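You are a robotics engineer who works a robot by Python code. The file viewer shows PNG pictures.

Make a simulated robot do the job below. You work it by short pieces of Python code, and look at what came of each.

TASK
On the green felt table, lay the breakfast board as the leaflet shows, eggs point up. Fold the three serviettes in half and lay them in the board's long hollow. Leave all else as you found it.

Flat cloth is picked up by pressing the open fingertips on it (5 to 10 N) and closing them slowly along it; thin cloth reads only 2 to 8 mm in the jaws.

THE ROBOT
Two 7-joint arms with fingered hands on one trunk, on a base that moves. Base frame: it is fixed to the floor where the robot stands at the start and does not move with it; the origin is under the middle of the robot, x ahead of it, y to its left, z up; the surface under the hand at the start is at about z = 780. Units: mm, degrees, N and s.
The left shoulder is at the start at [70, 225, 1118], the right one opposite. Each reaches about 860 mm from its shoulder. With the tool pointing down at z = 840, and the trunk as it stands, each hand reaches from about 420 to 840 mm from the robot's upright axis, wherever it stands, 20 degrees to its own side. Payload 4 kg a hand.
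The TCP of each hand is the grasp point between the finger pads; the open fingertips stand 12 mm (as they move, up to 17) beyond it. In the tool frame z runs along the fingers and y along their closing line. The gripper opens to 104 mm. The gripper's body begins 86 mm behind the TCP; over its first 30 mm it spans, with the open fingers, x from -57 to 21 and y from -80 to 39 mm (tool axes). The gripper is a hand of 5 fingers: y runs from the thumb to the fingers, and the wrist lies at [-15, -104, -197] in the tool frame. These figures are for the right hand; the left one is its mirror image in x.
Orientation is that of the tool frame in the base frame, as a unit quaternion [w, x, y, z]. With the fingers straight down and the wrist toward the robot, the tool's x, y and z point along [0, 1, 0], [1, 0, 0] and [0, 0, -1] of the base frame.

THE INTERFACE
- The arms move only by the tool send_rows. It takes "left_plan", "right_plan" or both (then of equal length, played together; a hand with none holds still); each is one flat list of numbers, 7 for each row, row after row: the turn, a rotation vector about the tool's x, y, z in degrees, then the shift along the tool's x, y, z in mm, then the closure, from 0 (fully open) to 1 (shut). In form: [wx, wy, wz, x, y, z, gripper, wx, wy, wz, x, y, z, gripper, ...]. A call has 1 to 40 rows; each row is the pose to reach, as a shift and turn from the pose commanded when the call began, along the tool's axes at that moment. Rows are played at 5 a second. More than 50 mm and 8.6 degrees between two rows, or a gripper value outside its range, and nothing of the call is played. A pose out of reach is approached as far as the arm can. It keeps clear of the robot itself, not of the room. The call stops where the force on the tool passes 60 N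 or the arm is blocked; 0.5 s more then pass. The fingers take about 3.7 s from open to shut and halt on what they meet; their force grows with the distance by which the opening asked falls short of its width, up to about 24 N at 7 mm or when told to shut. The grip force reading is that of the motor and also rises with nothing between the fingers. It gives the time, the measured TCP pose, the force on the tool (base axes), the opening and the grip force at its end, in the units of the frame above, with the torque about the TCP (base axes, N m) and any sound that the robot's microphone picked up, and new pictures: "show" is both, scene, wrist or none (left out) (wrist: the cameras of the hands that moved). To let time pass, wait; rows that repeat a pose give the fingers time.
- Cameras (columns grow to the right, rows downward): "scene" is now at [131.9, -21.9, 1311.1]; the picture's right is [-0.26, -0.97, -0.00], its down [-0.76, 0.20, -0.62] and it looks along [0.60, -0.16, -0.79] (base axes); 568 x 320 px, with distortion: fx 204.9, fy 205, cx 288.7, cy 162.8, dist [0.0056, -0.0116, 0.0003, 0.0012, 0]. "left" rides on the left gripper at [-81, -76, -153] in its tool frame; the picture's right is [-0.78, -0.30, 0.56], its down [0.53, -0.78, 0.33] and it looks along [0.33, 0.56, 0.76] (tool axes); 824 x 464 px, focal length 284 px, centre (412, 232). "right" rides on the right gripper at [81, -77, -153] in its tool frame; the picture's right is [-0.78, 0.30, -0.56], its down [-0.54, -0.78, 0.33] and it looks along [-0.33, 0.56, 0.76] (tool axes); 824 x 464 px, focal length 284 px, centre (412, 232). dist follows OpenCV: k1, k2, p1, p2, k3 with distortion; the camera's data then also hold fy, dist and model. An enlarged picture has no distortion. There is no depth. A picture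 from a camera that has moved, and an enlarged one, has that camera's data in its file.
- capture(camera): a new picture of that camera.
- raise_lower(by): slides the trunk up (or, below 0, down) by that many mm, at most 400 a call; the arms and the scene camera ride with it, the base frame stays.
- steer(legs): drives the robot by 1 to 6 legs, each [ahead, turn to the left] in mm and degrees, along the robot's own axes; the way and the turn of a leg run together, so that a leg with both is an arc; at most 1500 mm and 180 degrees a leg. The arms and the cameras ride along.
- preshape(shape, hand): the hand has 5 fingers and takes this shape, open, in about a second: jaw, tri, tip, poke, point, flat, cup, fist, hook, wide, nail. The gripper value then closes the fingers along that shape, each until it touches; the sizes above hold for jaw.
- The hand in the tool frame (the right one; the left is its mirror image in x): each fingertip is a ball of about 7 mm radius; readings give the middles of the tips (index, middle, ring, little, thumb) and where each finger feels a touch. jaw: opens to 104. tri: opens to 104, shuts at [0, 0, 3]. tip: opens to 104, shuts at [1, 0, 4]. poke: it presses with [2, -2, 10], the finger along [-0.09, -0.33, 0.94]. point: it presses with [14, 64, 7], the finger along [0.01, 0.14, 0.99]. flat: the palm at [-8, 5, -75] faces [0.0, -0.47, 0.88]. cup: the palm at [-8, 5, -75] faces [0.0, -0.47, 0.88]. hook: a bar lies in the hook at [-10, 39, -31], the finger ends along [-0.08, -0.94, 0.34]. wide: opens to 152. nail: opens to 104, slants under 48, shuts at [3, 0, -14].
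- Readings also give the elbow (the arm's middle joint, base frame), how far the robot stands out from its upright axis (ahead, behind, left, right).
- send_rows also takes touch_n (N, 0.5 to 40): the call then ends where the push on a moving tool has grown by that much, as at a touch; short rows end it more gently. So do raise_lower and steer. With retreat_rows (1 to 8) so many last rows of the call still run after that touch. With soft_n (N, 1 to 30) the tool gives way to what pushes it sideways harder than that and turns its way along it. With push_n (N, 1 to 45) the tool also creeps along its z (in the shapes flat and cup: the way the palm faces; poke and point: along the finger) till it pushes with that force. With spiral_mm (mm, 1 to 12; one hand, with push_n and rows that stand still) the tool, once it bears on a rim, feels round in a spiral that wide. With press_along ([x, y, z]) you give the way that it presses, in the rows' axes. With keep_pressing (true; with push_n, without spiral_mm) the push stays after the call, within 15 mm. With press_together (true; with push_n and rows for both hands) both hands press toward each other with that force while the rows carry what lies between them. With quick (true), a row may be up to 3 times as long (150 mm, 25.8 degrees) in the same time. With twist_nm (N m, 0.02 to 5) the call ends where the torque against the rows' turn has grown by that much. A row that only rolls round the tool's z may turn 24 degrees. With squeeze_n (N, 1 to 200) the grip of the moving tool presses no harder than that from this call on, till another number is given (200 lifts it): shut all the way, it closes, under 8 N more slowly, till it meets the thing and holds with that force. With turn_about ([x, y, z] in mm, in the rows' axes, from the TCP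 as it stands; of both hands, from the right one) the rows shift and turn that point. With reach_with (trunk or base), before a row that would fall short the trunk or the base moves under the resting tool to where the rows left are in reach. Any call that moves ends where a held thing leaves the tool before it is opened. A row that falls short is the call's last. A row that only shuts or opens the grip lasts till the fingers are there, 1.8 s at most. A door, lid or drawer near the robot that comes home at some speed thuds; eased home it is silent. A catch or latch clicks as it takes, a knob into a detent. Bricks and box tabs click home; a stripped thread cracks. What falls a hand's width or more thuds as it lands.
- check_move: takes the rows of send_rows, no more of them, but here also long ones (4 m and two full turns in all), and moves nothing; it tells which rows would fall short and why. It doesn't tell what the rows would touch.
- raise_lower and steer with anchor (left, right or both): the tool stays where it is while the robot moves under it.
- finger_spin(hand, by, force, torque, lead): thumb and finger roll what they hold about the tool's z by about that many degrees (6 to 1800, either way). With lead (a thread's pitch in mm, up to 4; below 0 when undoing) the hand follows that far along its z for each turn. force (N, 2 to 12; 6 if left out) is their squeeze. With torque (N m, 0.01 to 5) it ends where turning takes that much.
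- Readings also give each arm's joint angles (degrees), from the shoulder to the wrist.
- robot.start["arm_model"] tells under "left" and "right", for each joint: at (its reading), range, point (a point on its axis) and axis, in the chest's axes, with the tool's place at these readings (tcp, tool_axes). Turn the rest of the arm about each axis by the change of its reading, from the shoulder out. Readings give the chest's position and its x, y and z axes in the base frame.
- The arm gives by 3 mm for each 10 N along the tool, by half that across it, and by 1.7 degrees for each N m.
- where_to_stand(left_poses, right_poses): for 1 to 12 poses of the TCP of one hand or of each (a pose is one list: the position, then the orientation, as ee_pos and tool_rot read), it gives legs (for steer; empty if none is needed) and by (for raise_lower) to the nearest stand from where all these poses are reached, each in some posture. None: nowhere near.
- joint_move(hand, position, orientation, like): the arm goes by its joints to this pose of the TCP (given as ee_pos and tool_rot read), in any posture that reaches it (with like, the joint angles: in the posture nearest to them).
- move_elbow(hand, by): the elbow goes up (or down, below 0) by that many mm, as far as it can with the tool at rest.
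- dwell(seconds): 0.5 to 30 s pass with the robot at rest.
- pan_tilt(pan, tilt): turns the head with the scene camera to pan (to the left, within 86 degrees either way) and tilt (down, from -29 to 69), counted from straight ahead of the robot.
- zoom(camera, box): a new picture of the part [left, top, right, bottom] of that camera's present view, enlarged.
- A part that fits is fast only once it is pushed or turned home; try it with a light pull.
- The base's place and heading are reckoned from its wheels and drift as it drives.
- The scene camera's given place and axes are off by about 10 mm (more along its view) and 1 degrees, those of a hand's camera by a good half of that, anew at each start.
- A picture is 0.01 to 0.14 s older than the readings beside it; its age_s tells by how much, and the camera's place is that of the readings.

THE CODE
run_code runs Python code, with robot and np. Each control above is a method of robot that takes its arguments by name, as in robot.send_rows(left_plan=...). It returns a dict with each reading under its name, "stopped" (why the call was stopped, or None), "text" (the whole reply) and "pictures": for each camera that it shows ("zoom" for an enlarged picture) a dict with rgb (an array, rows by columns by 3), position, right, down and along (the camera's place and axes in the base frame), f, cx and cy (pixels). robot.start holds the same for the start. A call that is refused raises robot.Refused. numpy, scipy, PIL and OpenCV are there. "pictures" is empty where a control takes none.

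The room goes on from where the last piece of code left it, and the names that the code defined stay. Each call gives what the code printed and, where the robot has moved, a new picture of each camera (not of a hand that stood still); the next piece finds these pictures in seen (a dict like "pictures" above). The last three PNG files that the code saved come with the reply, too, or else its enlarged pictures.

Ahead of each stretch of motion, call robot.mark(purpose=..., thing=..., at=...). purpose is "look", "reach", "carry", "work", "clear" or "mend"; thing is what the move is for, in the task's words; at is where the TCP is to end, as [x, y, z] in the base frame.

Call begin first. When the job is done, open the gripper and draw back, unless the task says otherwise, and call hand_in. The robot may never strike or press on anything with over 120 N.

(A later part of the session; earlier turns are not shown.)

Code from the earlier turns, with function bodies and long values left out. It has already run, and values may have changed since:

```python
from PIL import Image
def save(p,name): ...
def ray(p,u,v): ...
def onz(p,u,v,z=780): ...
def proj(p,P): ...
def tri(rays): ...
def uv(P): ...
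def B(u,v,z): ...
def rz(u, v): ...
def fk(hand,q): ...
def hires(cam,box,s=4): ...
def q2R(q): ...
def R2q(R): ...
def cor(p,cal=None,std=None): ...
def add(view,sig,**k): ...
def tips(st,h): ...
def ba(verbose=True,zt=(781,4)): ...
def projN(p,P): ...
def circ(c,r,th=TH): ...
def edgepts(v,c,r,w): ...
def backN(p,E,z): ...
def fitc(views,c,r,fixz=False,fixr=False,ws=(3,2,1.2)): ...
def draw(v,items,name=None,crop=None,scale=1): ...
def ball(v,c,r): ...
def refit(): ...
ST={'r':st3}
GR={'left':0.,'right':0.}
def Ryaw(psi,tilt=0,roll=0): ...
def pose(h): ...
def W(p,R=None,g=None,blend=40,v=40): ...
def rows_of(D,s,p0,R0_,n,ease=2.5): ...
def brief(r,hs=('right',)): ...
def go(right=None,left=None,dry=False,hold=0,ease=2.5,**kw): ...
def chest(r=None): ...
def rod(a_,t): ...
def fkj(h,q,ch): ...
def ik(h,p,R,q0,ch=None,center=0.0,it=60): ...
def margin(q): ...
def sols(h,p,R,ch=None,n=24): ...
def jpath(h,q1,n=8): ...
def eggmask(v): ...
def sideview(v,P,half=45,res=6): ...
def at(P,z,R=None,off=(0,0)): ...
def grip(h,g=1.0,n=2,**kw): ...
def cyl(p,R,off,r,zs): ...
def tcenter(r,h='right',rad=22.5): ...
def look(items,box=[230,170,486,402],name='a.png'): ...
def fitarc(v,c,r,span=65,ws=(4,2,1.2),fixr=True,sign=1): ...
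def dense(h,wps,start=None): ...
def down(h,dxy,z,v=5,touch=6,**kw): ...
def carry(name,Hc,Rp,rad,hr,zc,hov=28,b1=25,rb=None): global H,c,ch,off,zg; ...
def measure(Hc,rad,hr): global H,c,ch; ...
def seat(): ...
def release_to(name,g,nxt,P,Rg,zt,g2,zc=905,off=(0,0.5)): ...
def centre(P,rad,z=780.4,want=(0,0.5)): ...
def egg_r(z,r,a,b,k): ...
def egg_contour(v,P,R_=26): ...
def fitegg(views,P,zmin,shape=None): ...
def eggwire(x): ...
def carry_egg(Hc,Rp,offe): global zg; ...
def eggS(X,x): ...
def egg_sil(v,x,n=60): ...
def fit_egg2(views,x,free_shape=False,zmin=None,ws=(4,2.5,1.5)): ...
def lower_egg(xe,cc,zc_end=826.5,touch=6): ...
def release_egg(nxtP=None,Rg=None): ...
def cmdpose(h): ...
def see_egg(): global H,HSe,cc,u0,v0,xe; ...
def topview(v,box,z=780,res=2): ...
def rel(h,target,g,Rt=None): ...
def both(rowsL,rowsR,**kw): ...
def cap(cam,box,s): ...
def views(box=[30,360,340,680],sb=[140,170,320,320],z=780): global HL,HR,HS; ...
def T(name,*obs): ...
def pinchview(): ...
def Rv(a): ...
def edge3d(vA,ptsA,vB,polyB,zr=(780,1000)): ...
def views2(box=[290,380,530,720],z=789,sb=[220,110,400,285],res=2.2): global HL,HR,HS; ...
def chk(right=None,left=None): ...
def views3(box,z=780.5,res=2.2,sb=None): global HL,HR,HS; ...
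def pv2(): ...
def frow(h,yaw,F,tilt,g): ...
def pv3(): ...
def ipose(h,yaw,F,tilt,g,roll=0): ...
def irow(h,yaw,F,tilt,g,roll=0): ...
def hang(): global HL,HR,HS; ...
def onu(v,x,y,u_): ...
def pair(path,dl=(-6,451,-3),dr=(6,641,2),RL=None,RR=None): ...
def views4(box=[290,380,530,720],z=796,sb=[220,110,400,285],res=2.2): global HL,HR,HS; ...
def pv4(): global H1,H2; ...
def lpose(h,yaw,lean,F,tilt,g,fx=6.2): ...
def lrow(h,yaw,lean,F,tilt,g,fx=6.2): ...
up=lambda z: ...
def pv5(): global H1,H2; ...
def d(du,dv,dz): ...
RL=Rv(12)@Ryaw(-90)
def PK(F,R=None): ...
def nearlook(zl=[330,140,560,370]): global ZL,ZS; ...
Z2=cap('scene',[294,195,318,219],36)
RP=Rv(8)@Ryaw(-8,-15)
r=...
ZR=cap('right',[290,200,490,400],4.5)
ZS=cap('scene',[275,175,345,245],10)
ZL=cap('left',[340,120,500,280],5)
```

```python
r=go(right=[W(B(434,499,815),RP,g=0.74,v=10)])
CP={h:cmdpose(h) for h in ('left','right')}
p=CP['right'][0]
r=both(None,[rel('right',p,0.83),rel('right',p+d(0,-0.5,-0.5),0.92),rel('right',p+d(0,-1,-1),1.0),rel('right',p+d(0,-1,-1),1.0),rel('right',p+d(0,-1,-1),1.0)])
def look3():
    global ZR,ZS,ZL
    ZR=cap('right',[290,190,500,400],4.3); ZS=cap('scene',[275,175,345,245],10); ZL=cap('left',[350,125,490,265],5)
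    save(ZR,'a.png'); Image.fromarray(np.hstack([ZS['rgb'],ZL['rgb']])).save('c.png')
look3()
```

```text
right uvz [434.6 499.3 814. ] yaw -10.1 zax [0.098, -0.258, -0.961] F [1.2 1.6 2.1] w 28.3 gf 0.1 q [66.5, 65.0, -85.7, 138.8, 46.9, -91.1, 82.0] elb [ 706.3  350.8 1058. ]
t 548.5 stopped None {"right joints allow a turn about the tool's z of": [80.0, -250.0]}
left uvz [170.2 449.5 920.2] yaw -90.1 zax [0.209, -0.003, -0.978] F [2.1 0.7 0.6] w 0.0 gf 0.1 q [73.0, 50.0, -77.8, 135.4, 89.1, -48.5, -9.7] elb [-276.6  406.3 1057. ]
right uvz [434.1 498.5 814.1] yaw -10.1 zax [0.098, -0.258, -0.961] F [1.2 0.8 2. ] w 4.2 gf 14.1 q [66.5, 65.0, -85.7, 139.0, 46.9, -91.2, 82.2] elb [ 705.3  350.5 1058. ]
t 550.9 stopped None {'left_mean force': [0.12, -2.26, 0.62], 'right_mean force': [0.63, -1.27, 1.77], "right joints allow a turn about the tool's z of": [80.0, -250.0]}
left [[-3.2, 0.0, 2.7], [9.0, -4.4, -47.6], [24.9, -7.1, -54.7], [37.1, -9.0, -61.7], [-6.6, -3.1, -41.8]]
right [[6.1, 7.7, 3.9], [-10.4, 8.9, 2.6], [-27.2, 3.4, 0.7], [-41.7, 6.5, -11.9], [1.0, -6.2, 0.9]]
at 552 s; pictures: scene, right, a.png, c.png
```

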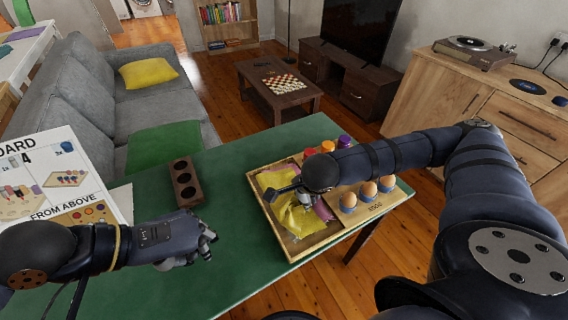

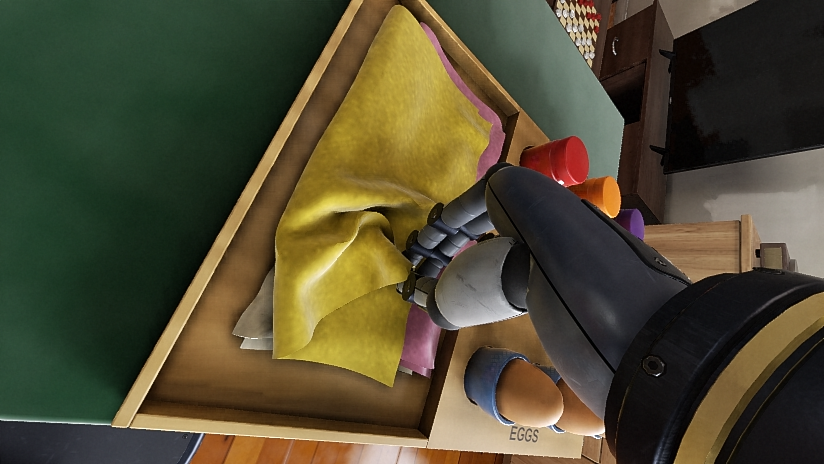

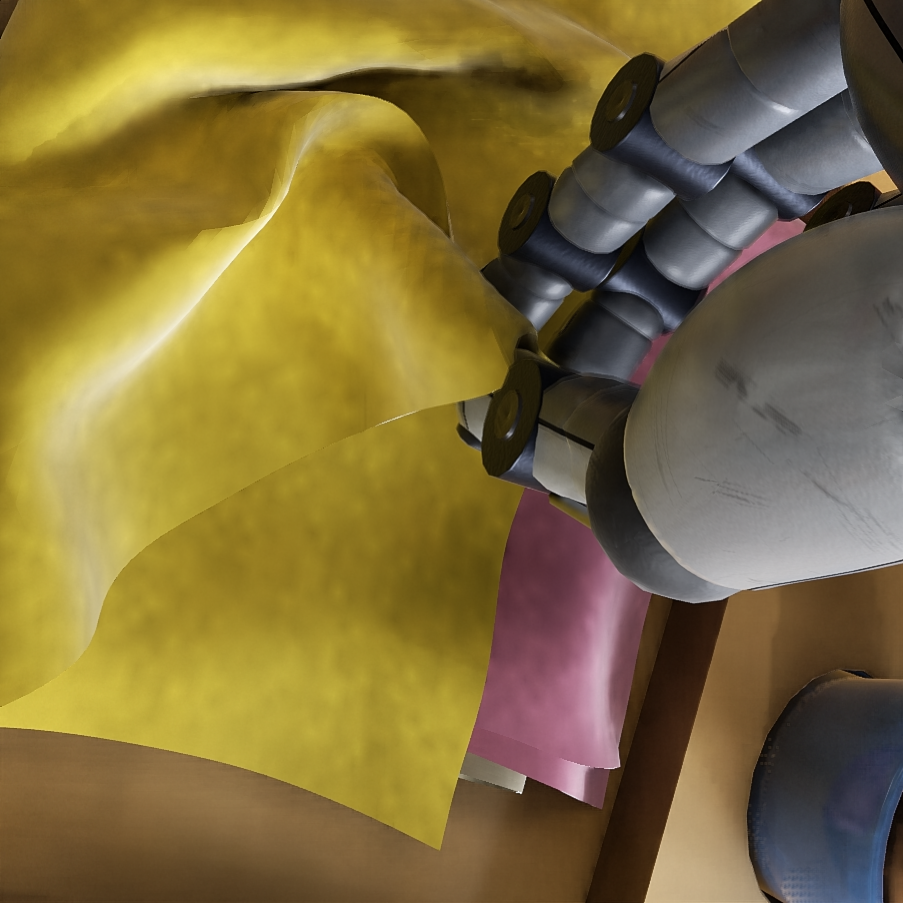

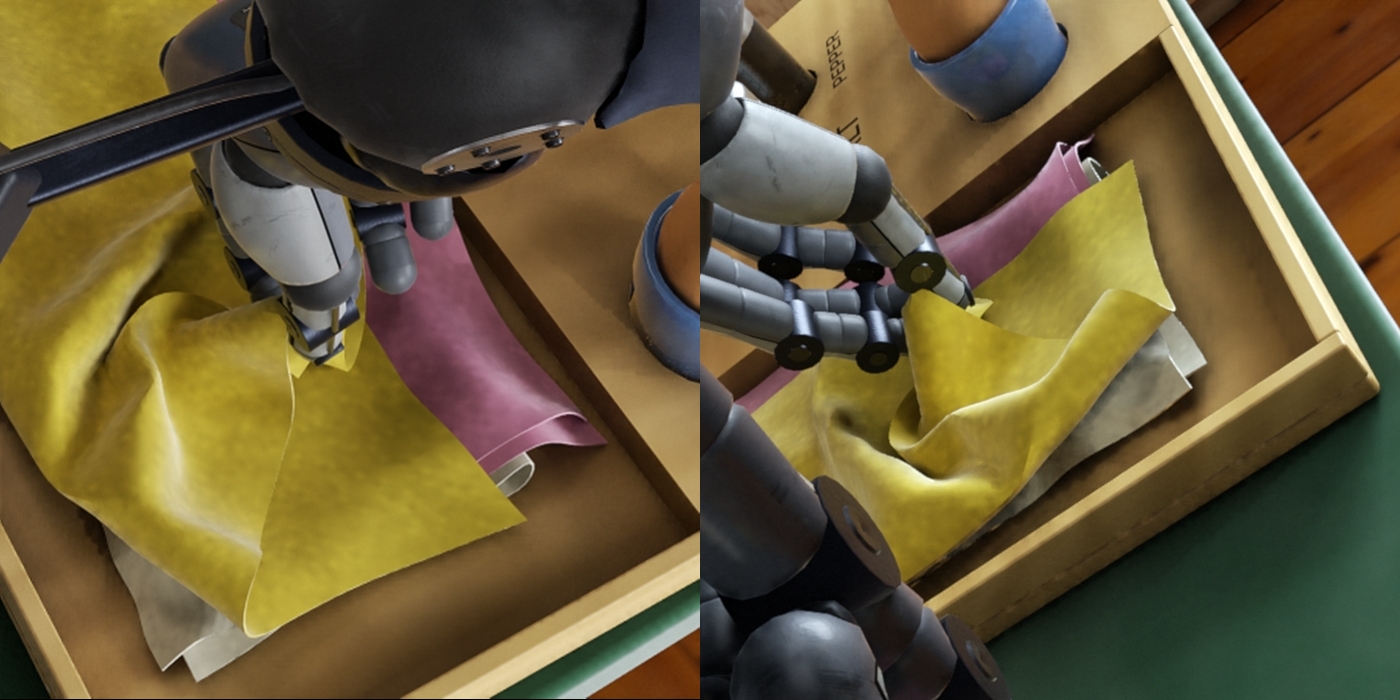

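```python
robot.mark(purpose="work",thing="yellow serviette (lay the corner on the corner)",at=[float(x) for x in B(443,448,815)])
RP2=Rv(6)@Ryaw(20,-20)
r=go(right=[W(B(435,492,830),blend=10,v=8),W(B(443,460,830),RP2,v=8)],hold=1)
look3()
```

```text
right uvz [443.1 461.3 829.7] yaw 17.9 zax [0.217, -0.319, -0.923] F [-0.7  0.2 -2.1] w 1.3 gf 13.9 q [70.8, 73.6, -86.4, 141.9, 59.7, -80.0, 50.8] elb [ 726.8  312.8 1084. ]
t 554.0 stopped None {"right joints allow a turn about the tool's z of": [100.0, -230.0]}
at 554 s; pictures: scene, right, a.png, c.png
```

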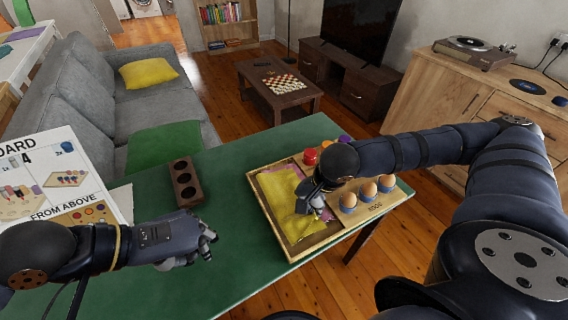

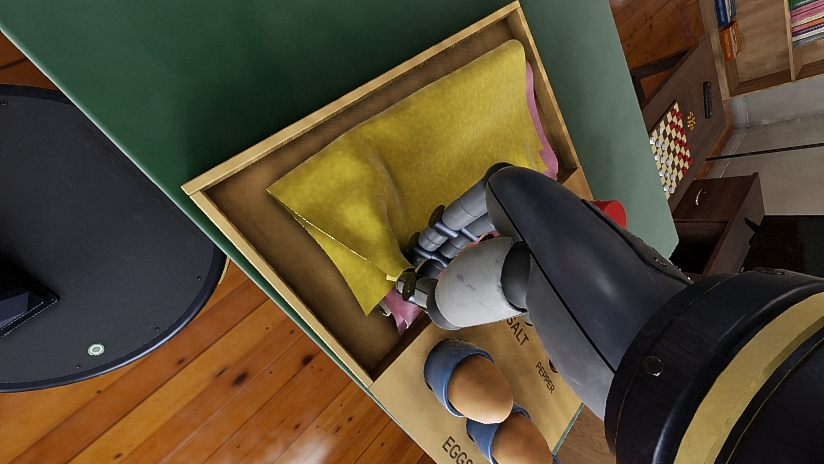

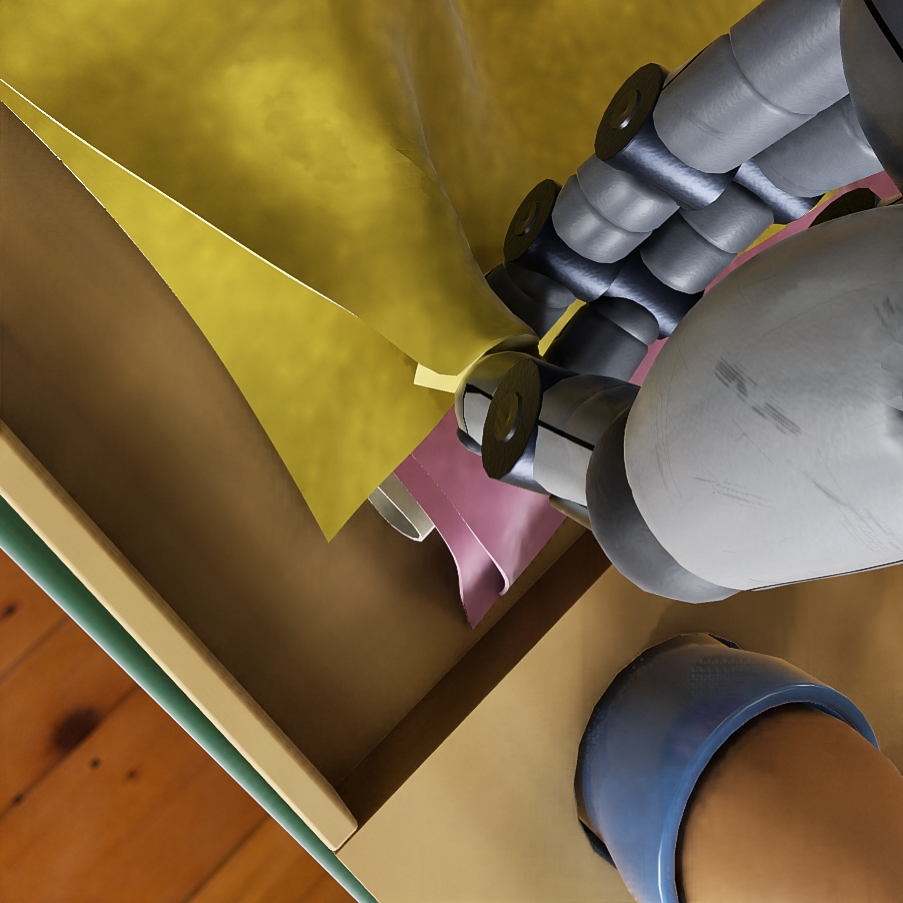

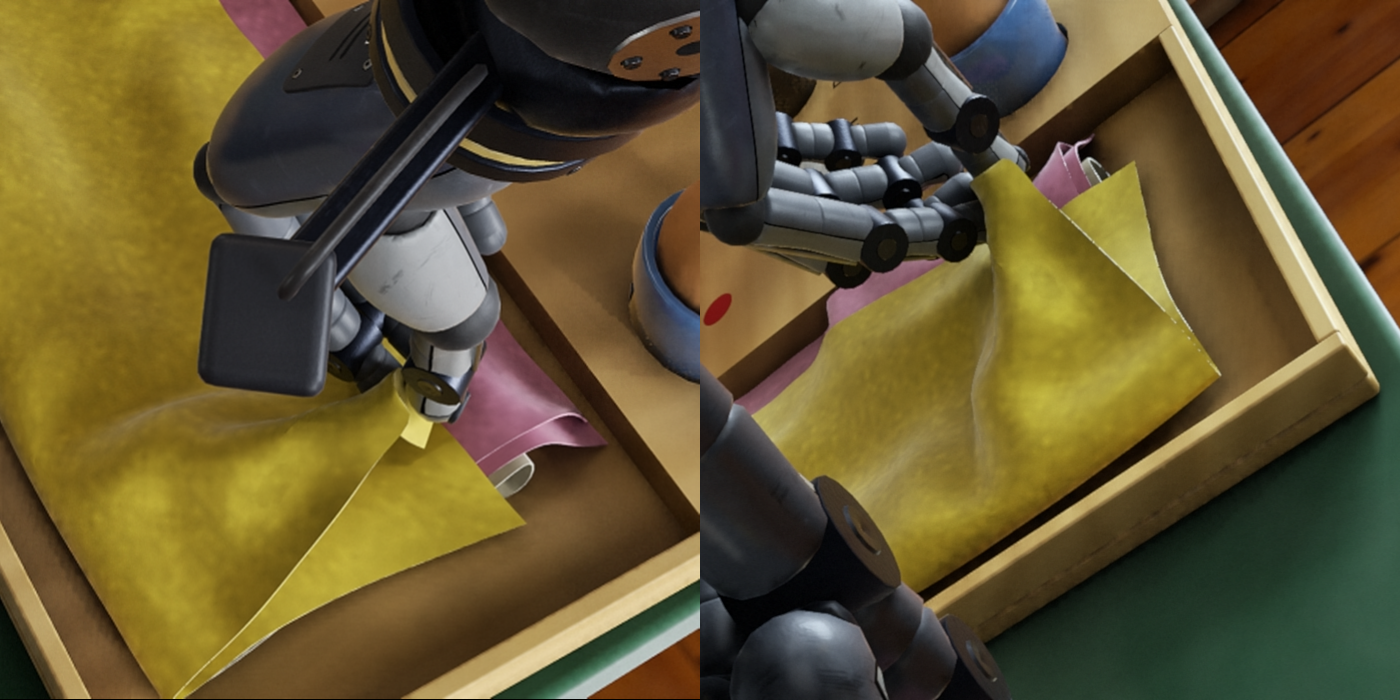

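```python
T('tip',(ZR,414,384),(ZS,425,448))
T('tip b',(ZR,419,363),(ZS,401,436))
T('near edge top',(ZR,458,375),(ZS,407,418))
HS=cap('scene',[220,110,400,285],5); HR=cap('right',[170,0,600,400],2.5); HL=cap('left',[330,110,500,290],5)
Image.fromarray(np.hstack([topview(v,[300,385,520,715],z=799,res=2.4) for v in (HS,HR,HL)])).save('b.png')
Z1=cap('right',[360,235,450,325],10); save(Z1,'a.png'); Z2=cap('scene',[298,200,330,232],24); save(Z2,'c.png')
print([uv(p) for p in tips(ST['r'],'right')])
```

```text
tip [438.1 448.7 814.8] [0.2 0.2]
tip b [426.1 446.7 836.7] [0.5 0.5]
near edge top [428.8 448.6 841.5] [0.9 0.9]
[array([436.4, 465.4, 822.9]), array([452.7, 469.2, 825.8]), array([468.4, 472. , 832.2]), array([479. , 482.1, 843.7]), array([444.3, 454.4, 830. ])]
at 554 s; pictures: b.png, a.png, c.png
```

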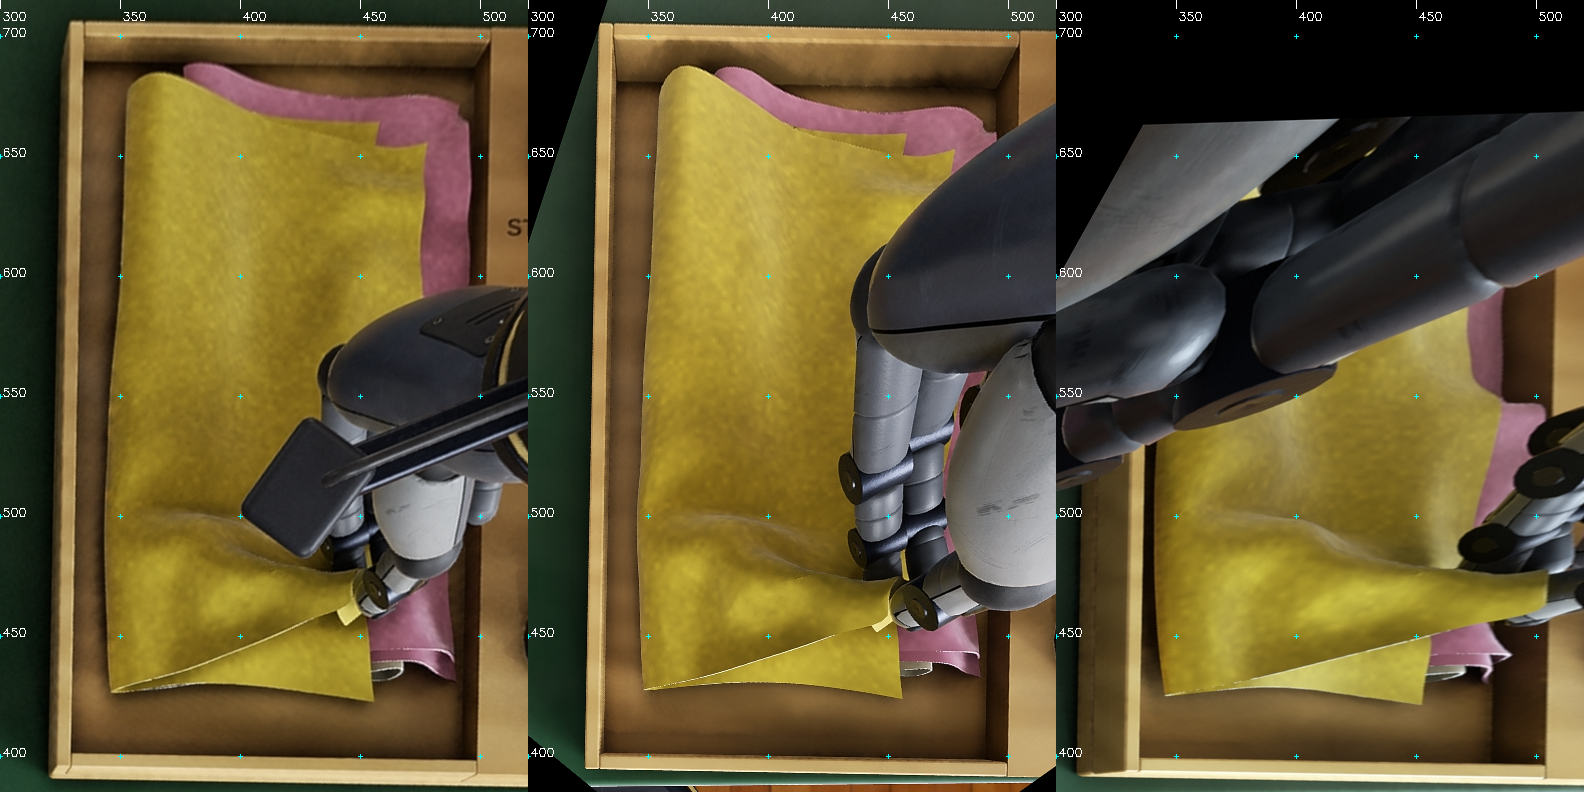

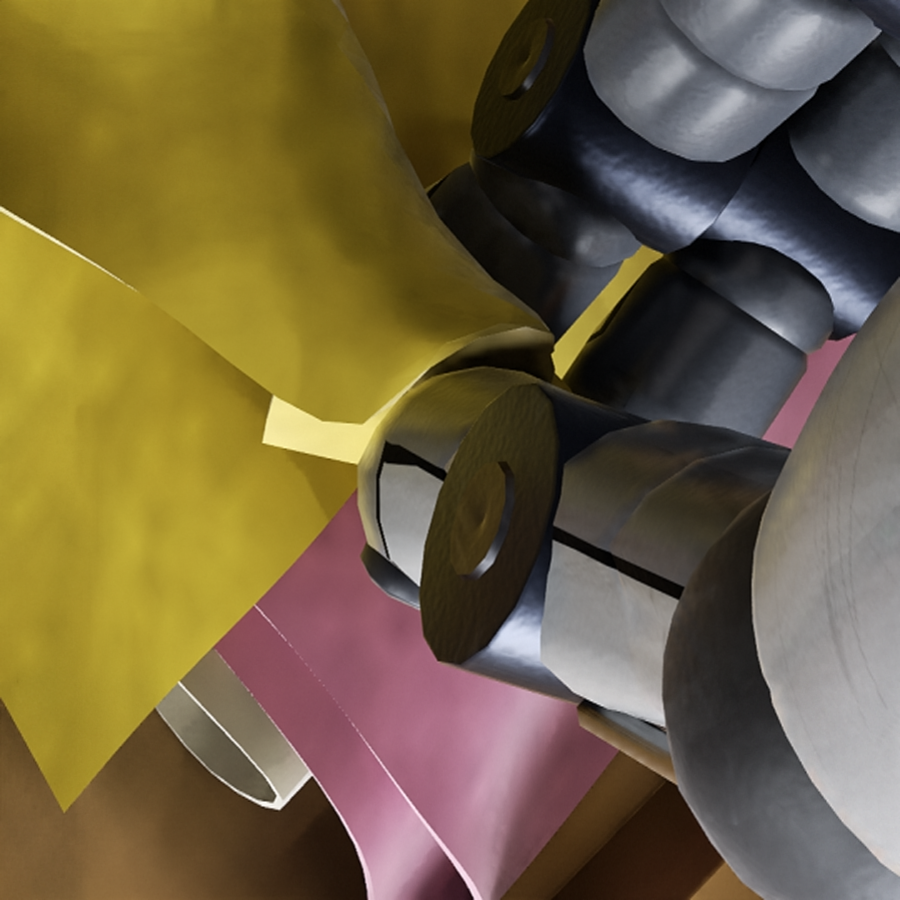

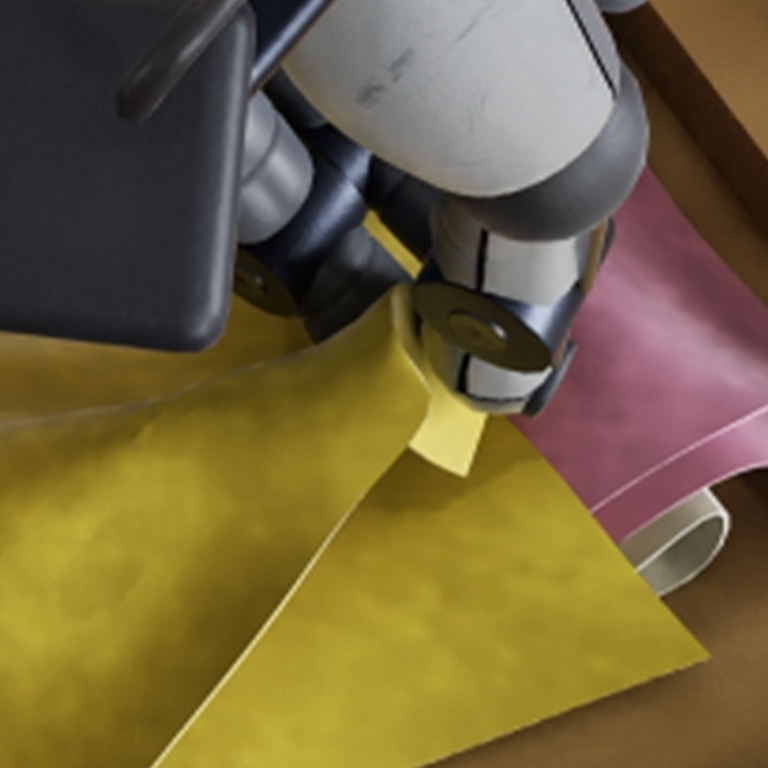

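```python
RP3=Rv(4)@Ryaw(35,-20)
r=go(right=[W(B(454,446,824),RP3,blend=3,v=6),W(B(450,451,812.5),RP3,v=4)])
print([uv(p) for p in tips(r,'right')])
CP={h:cmdpose(h) for h in ('left','right')}
p=CP['right'][0]
r=both(None,[rel('right',p,0.93),rel('right',p+d(-1,1.5,1.5),0.84),rel('right',p+d(-2,3,3),0.76)])
print([uv(p) for p in tips(r,'right')])
look3()
```

```text
right uvz [449.8 450.9 812.1] yaw 33.5 zax [0.257, -0.282, -0.924] F [-1.1 -0.3 -0.1] w 1.3 gf 14.4 q [67.9, 77.7, -87.7, 140.8, 61.2, -70.6, 32.8] elb [ 734.   289.8 1086. ]
t 556.3 stopped None {"right joints allow a turn about the tool's z of": [10.0, -220.0]}
[array([442.1, 453. , 805.5]), array([457. , 460.8, 807.6]), array([471.7, 467.6, 813.3]), array([479.8, 480.4, 824.2]), array([452.8, 444.5, 812.5])]
left uvz [170.3 449.4 920.2] yaw -90.1 zax [0.209, -0.003, -0.978] F [ 2.3  1.3 -0.3] w 0.0 gf 0.1 q [72.9, 50.0, -77.9, 135.4, 89.0, -48.4, -9.8] elb [-276.6  406.3 1057. ]
right uvz [448.7 454.1 815.2] yaw 33.5 zax [0.257, -0.282, -0.924] F [ 1.  -0.  -0.1] w 25.0 gf 0.1 q [68.3, 77.2, -87.2, 140.4, 62.0, -71.1, 32.6] elb [ 733.5  291.8 1086. ]
t 557.8 stopped None {"right joints allow a turn about the tool's z of": [10.0, -220.0]}
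left [[-3.2, 0.0, 2.7], [9.0, -4.4, -47.6], [24.9, -7.1, -54.7], [37.1, -9.0, -61.7], [-6.6, -3.1, -41.8]]
right [[6.0, 19.2, 3.8], [-10.6, 18.7, 4.2], [-26.4, 19.7, 0.3], [-42.2, 21.6, -11.6], [0.0, -19.8, 3.0]]
[array([434.9, 464.4, 804.1]), array([448.9, 473.4, 804.8]), array([460.3, 484.3, 808.9]), array([469.2, 498.1, 820.1]), array([459.6, 438. , 819.9])]
at 558 s; pictures: scene, right, a.png, c.png
```

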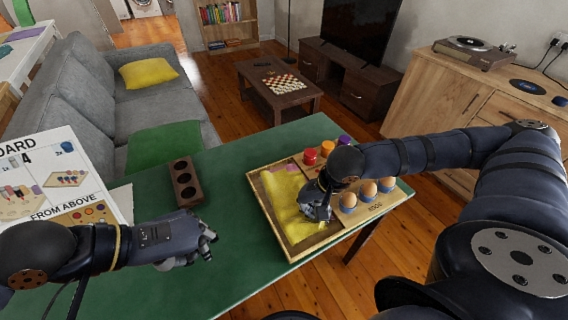

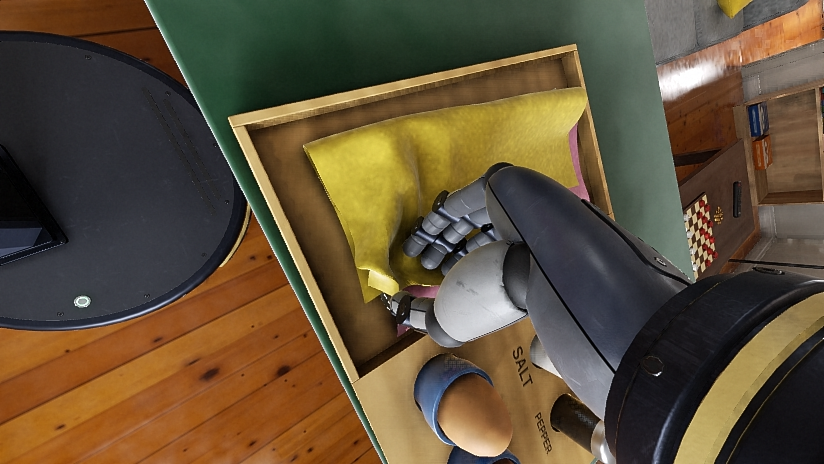

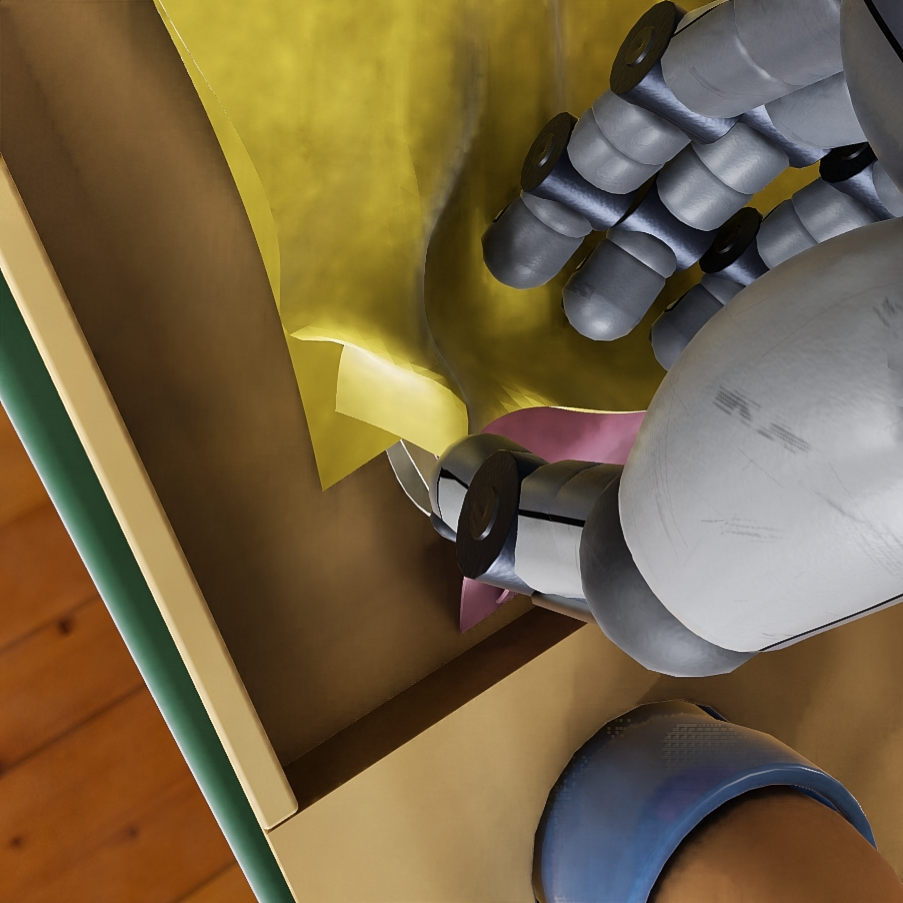

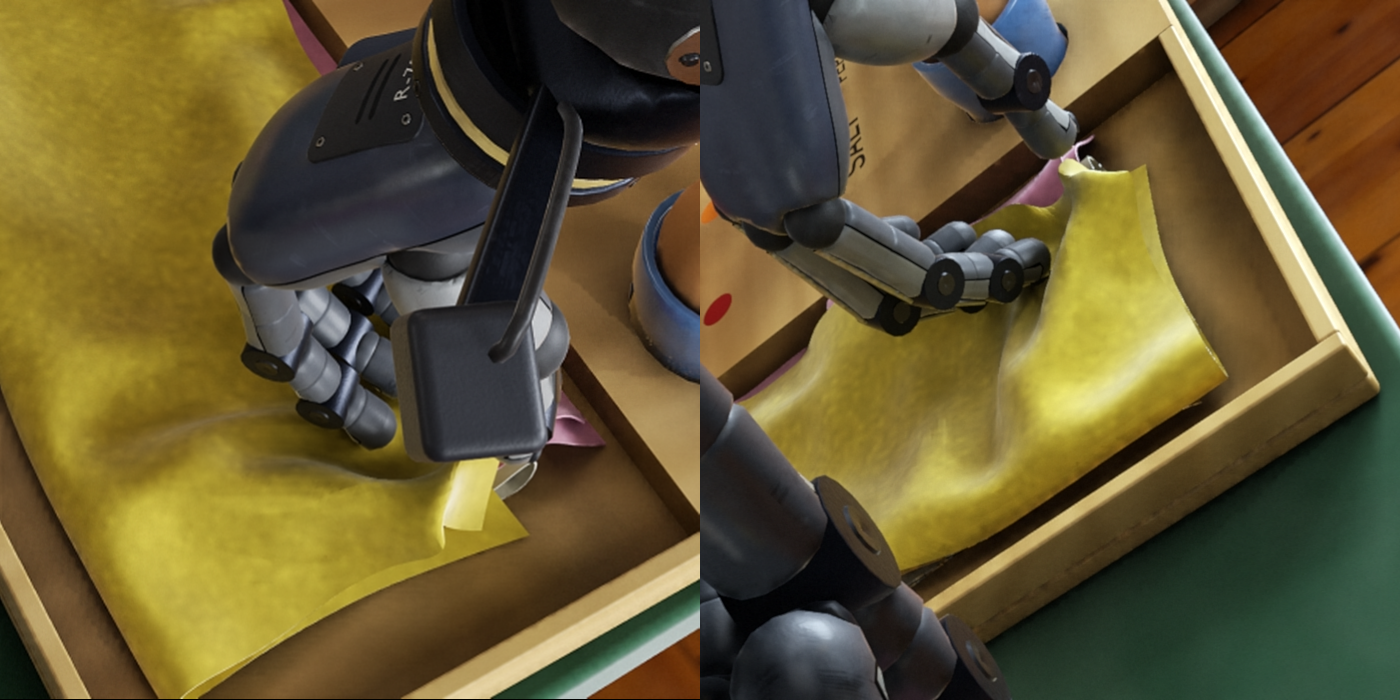

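```python
robot.mark(purpose="clear",thing="yellow serviette",at=[float(x) for x in B(450,540,880)])
r=go(right=[W(B(447,458,845),blend=15,v=12),W(B(452,545,880),Rv(14)@Ryaw(5,-10),g=0.65,v=24)],hold=1)
def allviews():
    global HS,HR,HL,Z1,Z2
    HS=cap('scene',[220,110,400,285],5); HR=cap('right',[170,0,600,464],2.2); HL=cap('left',[330,110,500,290],5)
    Image.fromarray(np.hstack([topview(v,[300,385,520,715],z=799,res=2.4) for v in (HS,HR,HL)])).save('b.png')
    Z2=cap('scene',[290,195,335,240],16); save(Z2,'c.png'); save(HR,'a.png')
allviews()
```

```text
right uvz [451.7 544.6 879.9] yaw 2.4 zax [0.252, -0.171, -0.953] F [ 0.3  1.1 -0.9] w 36.1 gf 0.1 q [78.2, 65.5, -83.1, 135.9, 54.7, -91.9, 62.0] elb [ 707.6  357.3 1089. ]
t 560.2 stopped None {"right joints allow a turn about the tool's z of": [100.0, -230.0]}
at 560 s; pictures: scene, right, b.png, c.png, a.png
```

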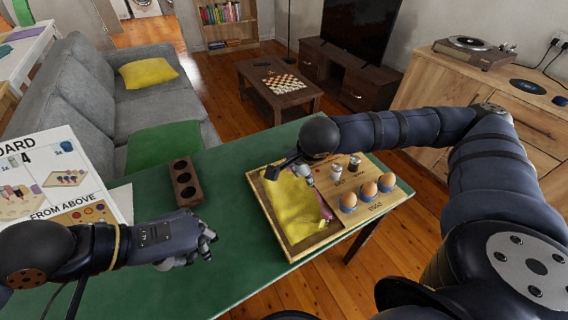

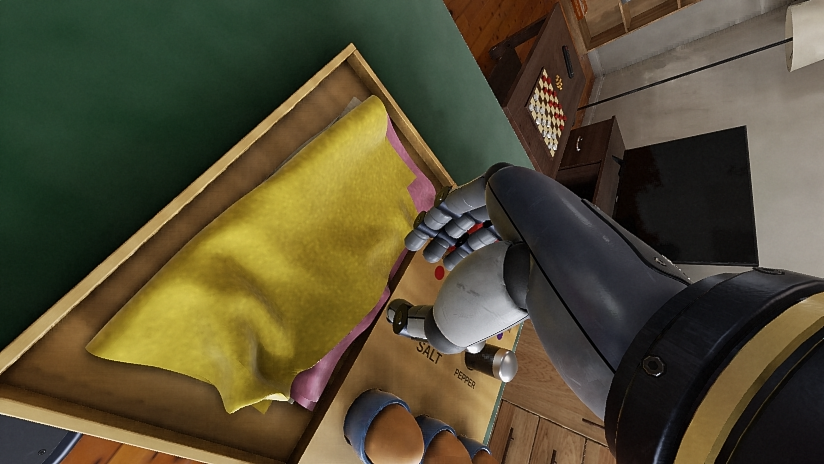

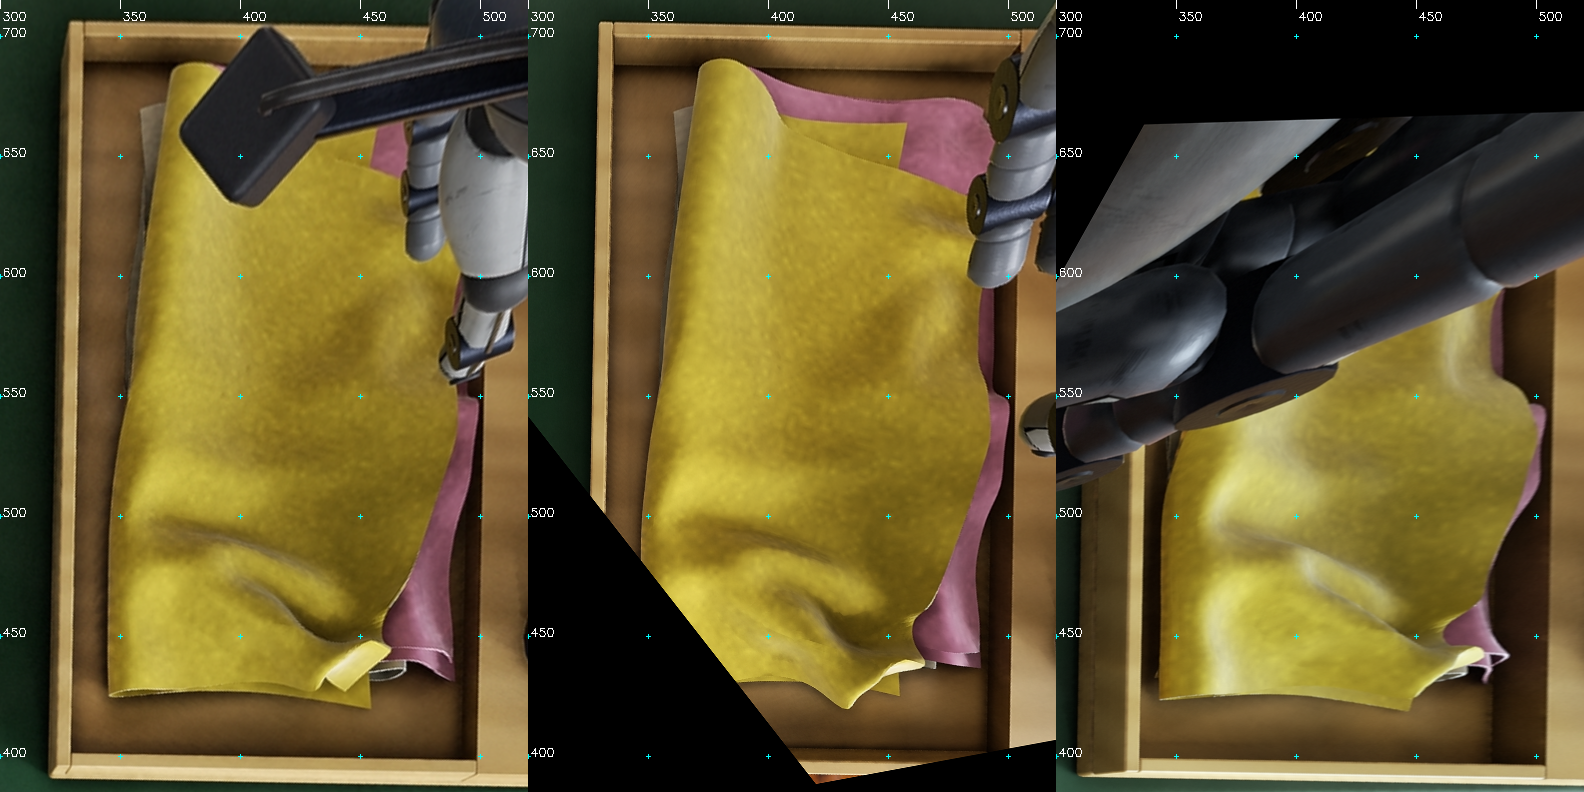

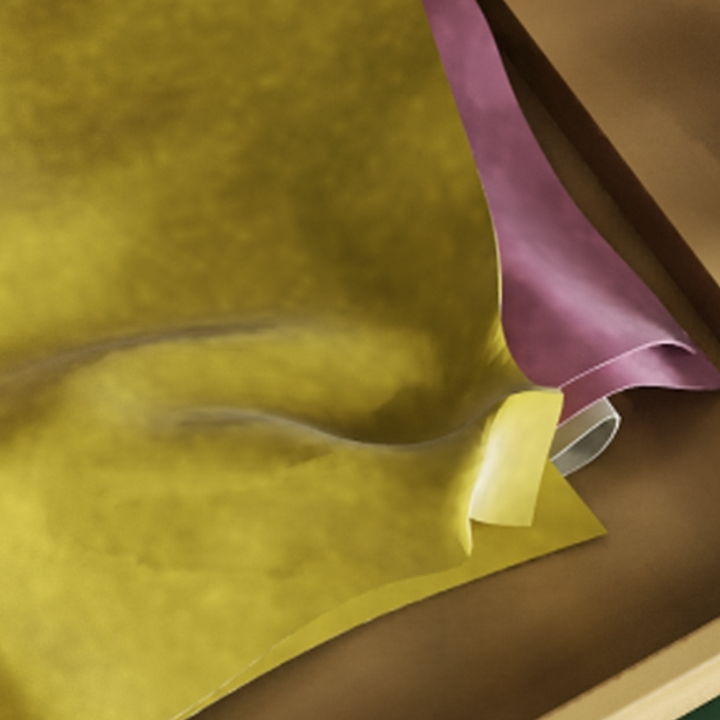

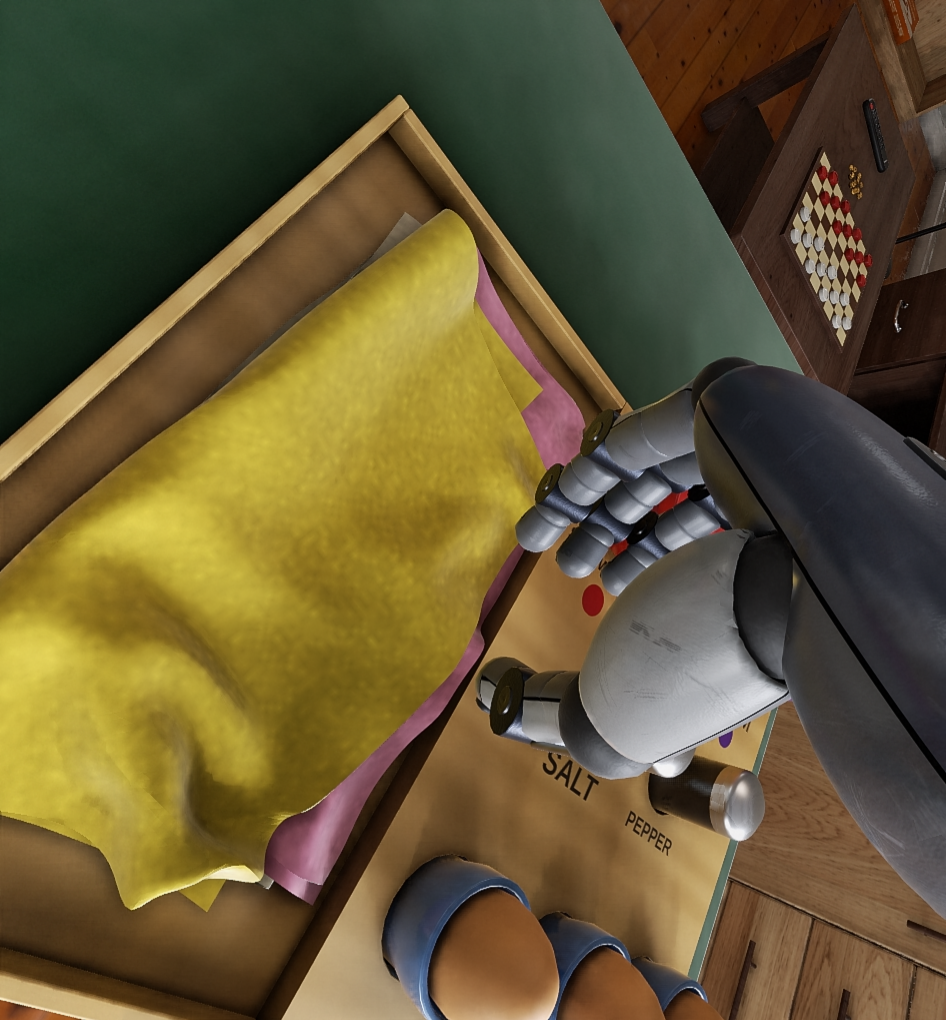

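```python
Z1=cap('right',[205,350,315,430],9); Z3=cap('left',[410,145,455,185],18); Z4=cap('right',[370,130,450,260],7)
save(Z1,'a.png'); save(Z3,'b.png'); save(Z4,'c.png')
```

```text
at 560 s; pictures: a.png, b.png, c.png
```

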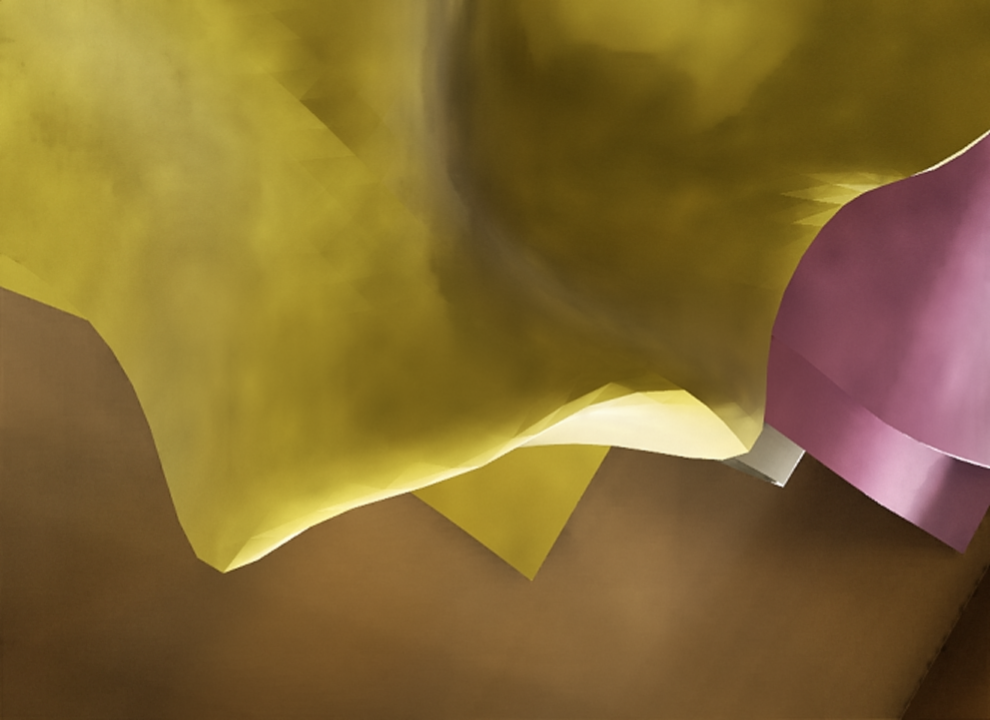

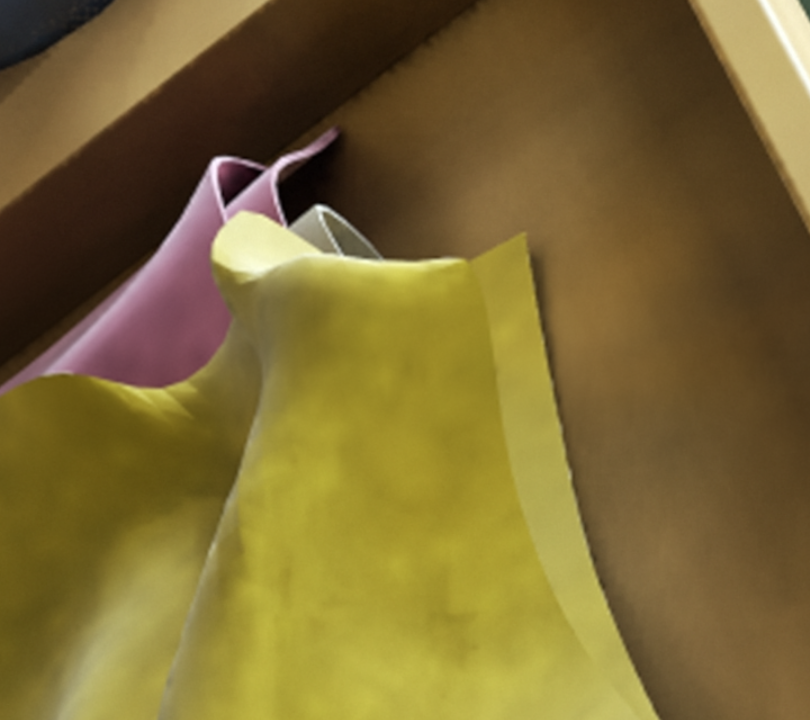

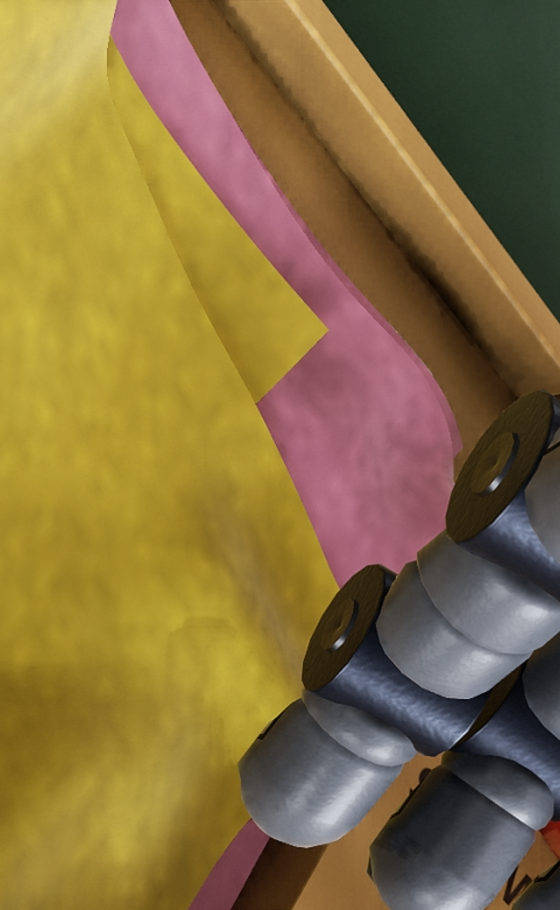

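```python
T('near pleat',(Z1,224,572),(Z2,470,556),(Z3,465,262))
T('right pleat',(Z1,748,451),(Z2,562,391),(Z3,240,212))
T('crest',(Z1,612,383),(Z2,512,393),(Z3,215,255))
T('bottom corner',(Z1,532,580),(Z2,606,533),(Z3,526,232))
for z in (795,798,801): print('tip',z,uv(onz(cor(Z2),532,526,z)),'bottom corner',uv(onz(cor(Z2),606,533,z)))
print('far bottom',uv(onz(cor(Z4),328,329,798)),'far edge at finger',uv(onz(cor(Z4),338,587,799)))
for z in (799,805): print('edge',uv(onz(cor(Z4),265,822,z)))
```

```text
near pleat [427.2 422.9 812.5] [1.  0.9 1.5]
right pleat [458.3 439.8 810.7] [0.9 0.9 1.6]
crest [445.7 441.5 816.1] [2.8 2.1 1.7]
bottom corner [458.5 421.8 790.6] [1.1 1.  1.7]
tip 795 [445.4 428.1 795. ] bottom corner [455.8 421.1 795. ]
tip 798 [444.2 427.2 798. ] bottom corner [454.5 420.2 798. ]
tip 801 [443.  426.3 801. ] bottom corner [453.2 419.3 801. ]
far bottom [458.2 664.8 798. ] far edge at finger [482.5 633.6 799. ]
edge [491.8 596.4 799. ]
edge [487.7 593.5 805. ]
at 560 s; pictures: none, as the robot has not moved
```

```python
robot.mark(purpose="mend",thing="yellow serviette (square the top layer)",at=[float(x) for x in B(475,612,825)])
r=robot.preshape(shape='poke',hand='right'); ST['r']=r; GR['right']=0.0
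RR=Rv(15)@Ryaw(-10,-8); TIPR=np.array([2.3,0.8,2.9])
def PR(F): return B(*F)-RR@TIPR
TIP=np.array([-2.5,0.6,2.8])
wl=[W(PK((230,445,915)),RL,g=0,blend=20,v=16),W(PK((420,420,880)),RL,g=0,blend=40,v=42),W(PK((452,420,826)),RL,g=0,v=18)]
wr=[W(PR((470,608,872)),RR,g=0,blend=25,v=28),W(PR((474,612,826)),RR,g=0,v=8)]
chk(left=wl,right=wr)
r=go(left=wl,right=wr,hold=2)
for h in ('left','right'): print(uv(tips(r,h)[0]),r[h+'_fingertips'][0])
def look2():
    global ZR,ZL,ZS
    ZR=cap('right',[250,110,500,400],3.3); ZL=cap('left',[350,210,480,340],7); ZS=cap('scene',[255,140,350,240],8)
    save(ZR,'a.png'); save(ZL,'b.png'); save(ZS,'c.png')
look2()
```

```text
14 every row is in reach
right uvz [475.5 610.8 829.1] yaw -11.5 zax [0.234, -0.141, -0.962] F [-0.7 -0.5  1.3] w 0.0 gf 0.1 q [71.7, 59.8, -85.7, 122.1, 42.0, -89.7, 71.1] elb [ 690.3  379.6 1064. ]
left uvz [451.1 422.6 828.5] yaw -90.1 zax [0.209, -0.001, -0.978] F [-0.3 -1.  -0.1] w 0.0 gf 0.0 q [65.2, -3.4, -91.5, 101.5, 52.3, -47.4, 17.8] elb [  2.2 490.3 982. ]
t 565.2 stopped None {'left_mean force': [-0.87, 0.47, -0.26], 'right_mean force': [-0.24, 0.82, 1.02], "left joints allow a turn about the tool's z of": [40.0, -60.0], "right joints allow a turn about the tool's z of": [100.0, -230.0]}
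[451.6 419.4 825.9] [-3.2, 0.0, 2.7]
[474.1 610.6 825.4] [2.3, -0.1, 3.2]
at 565 s; pictures: scene, right, left, a.png, b.png, c.png
```

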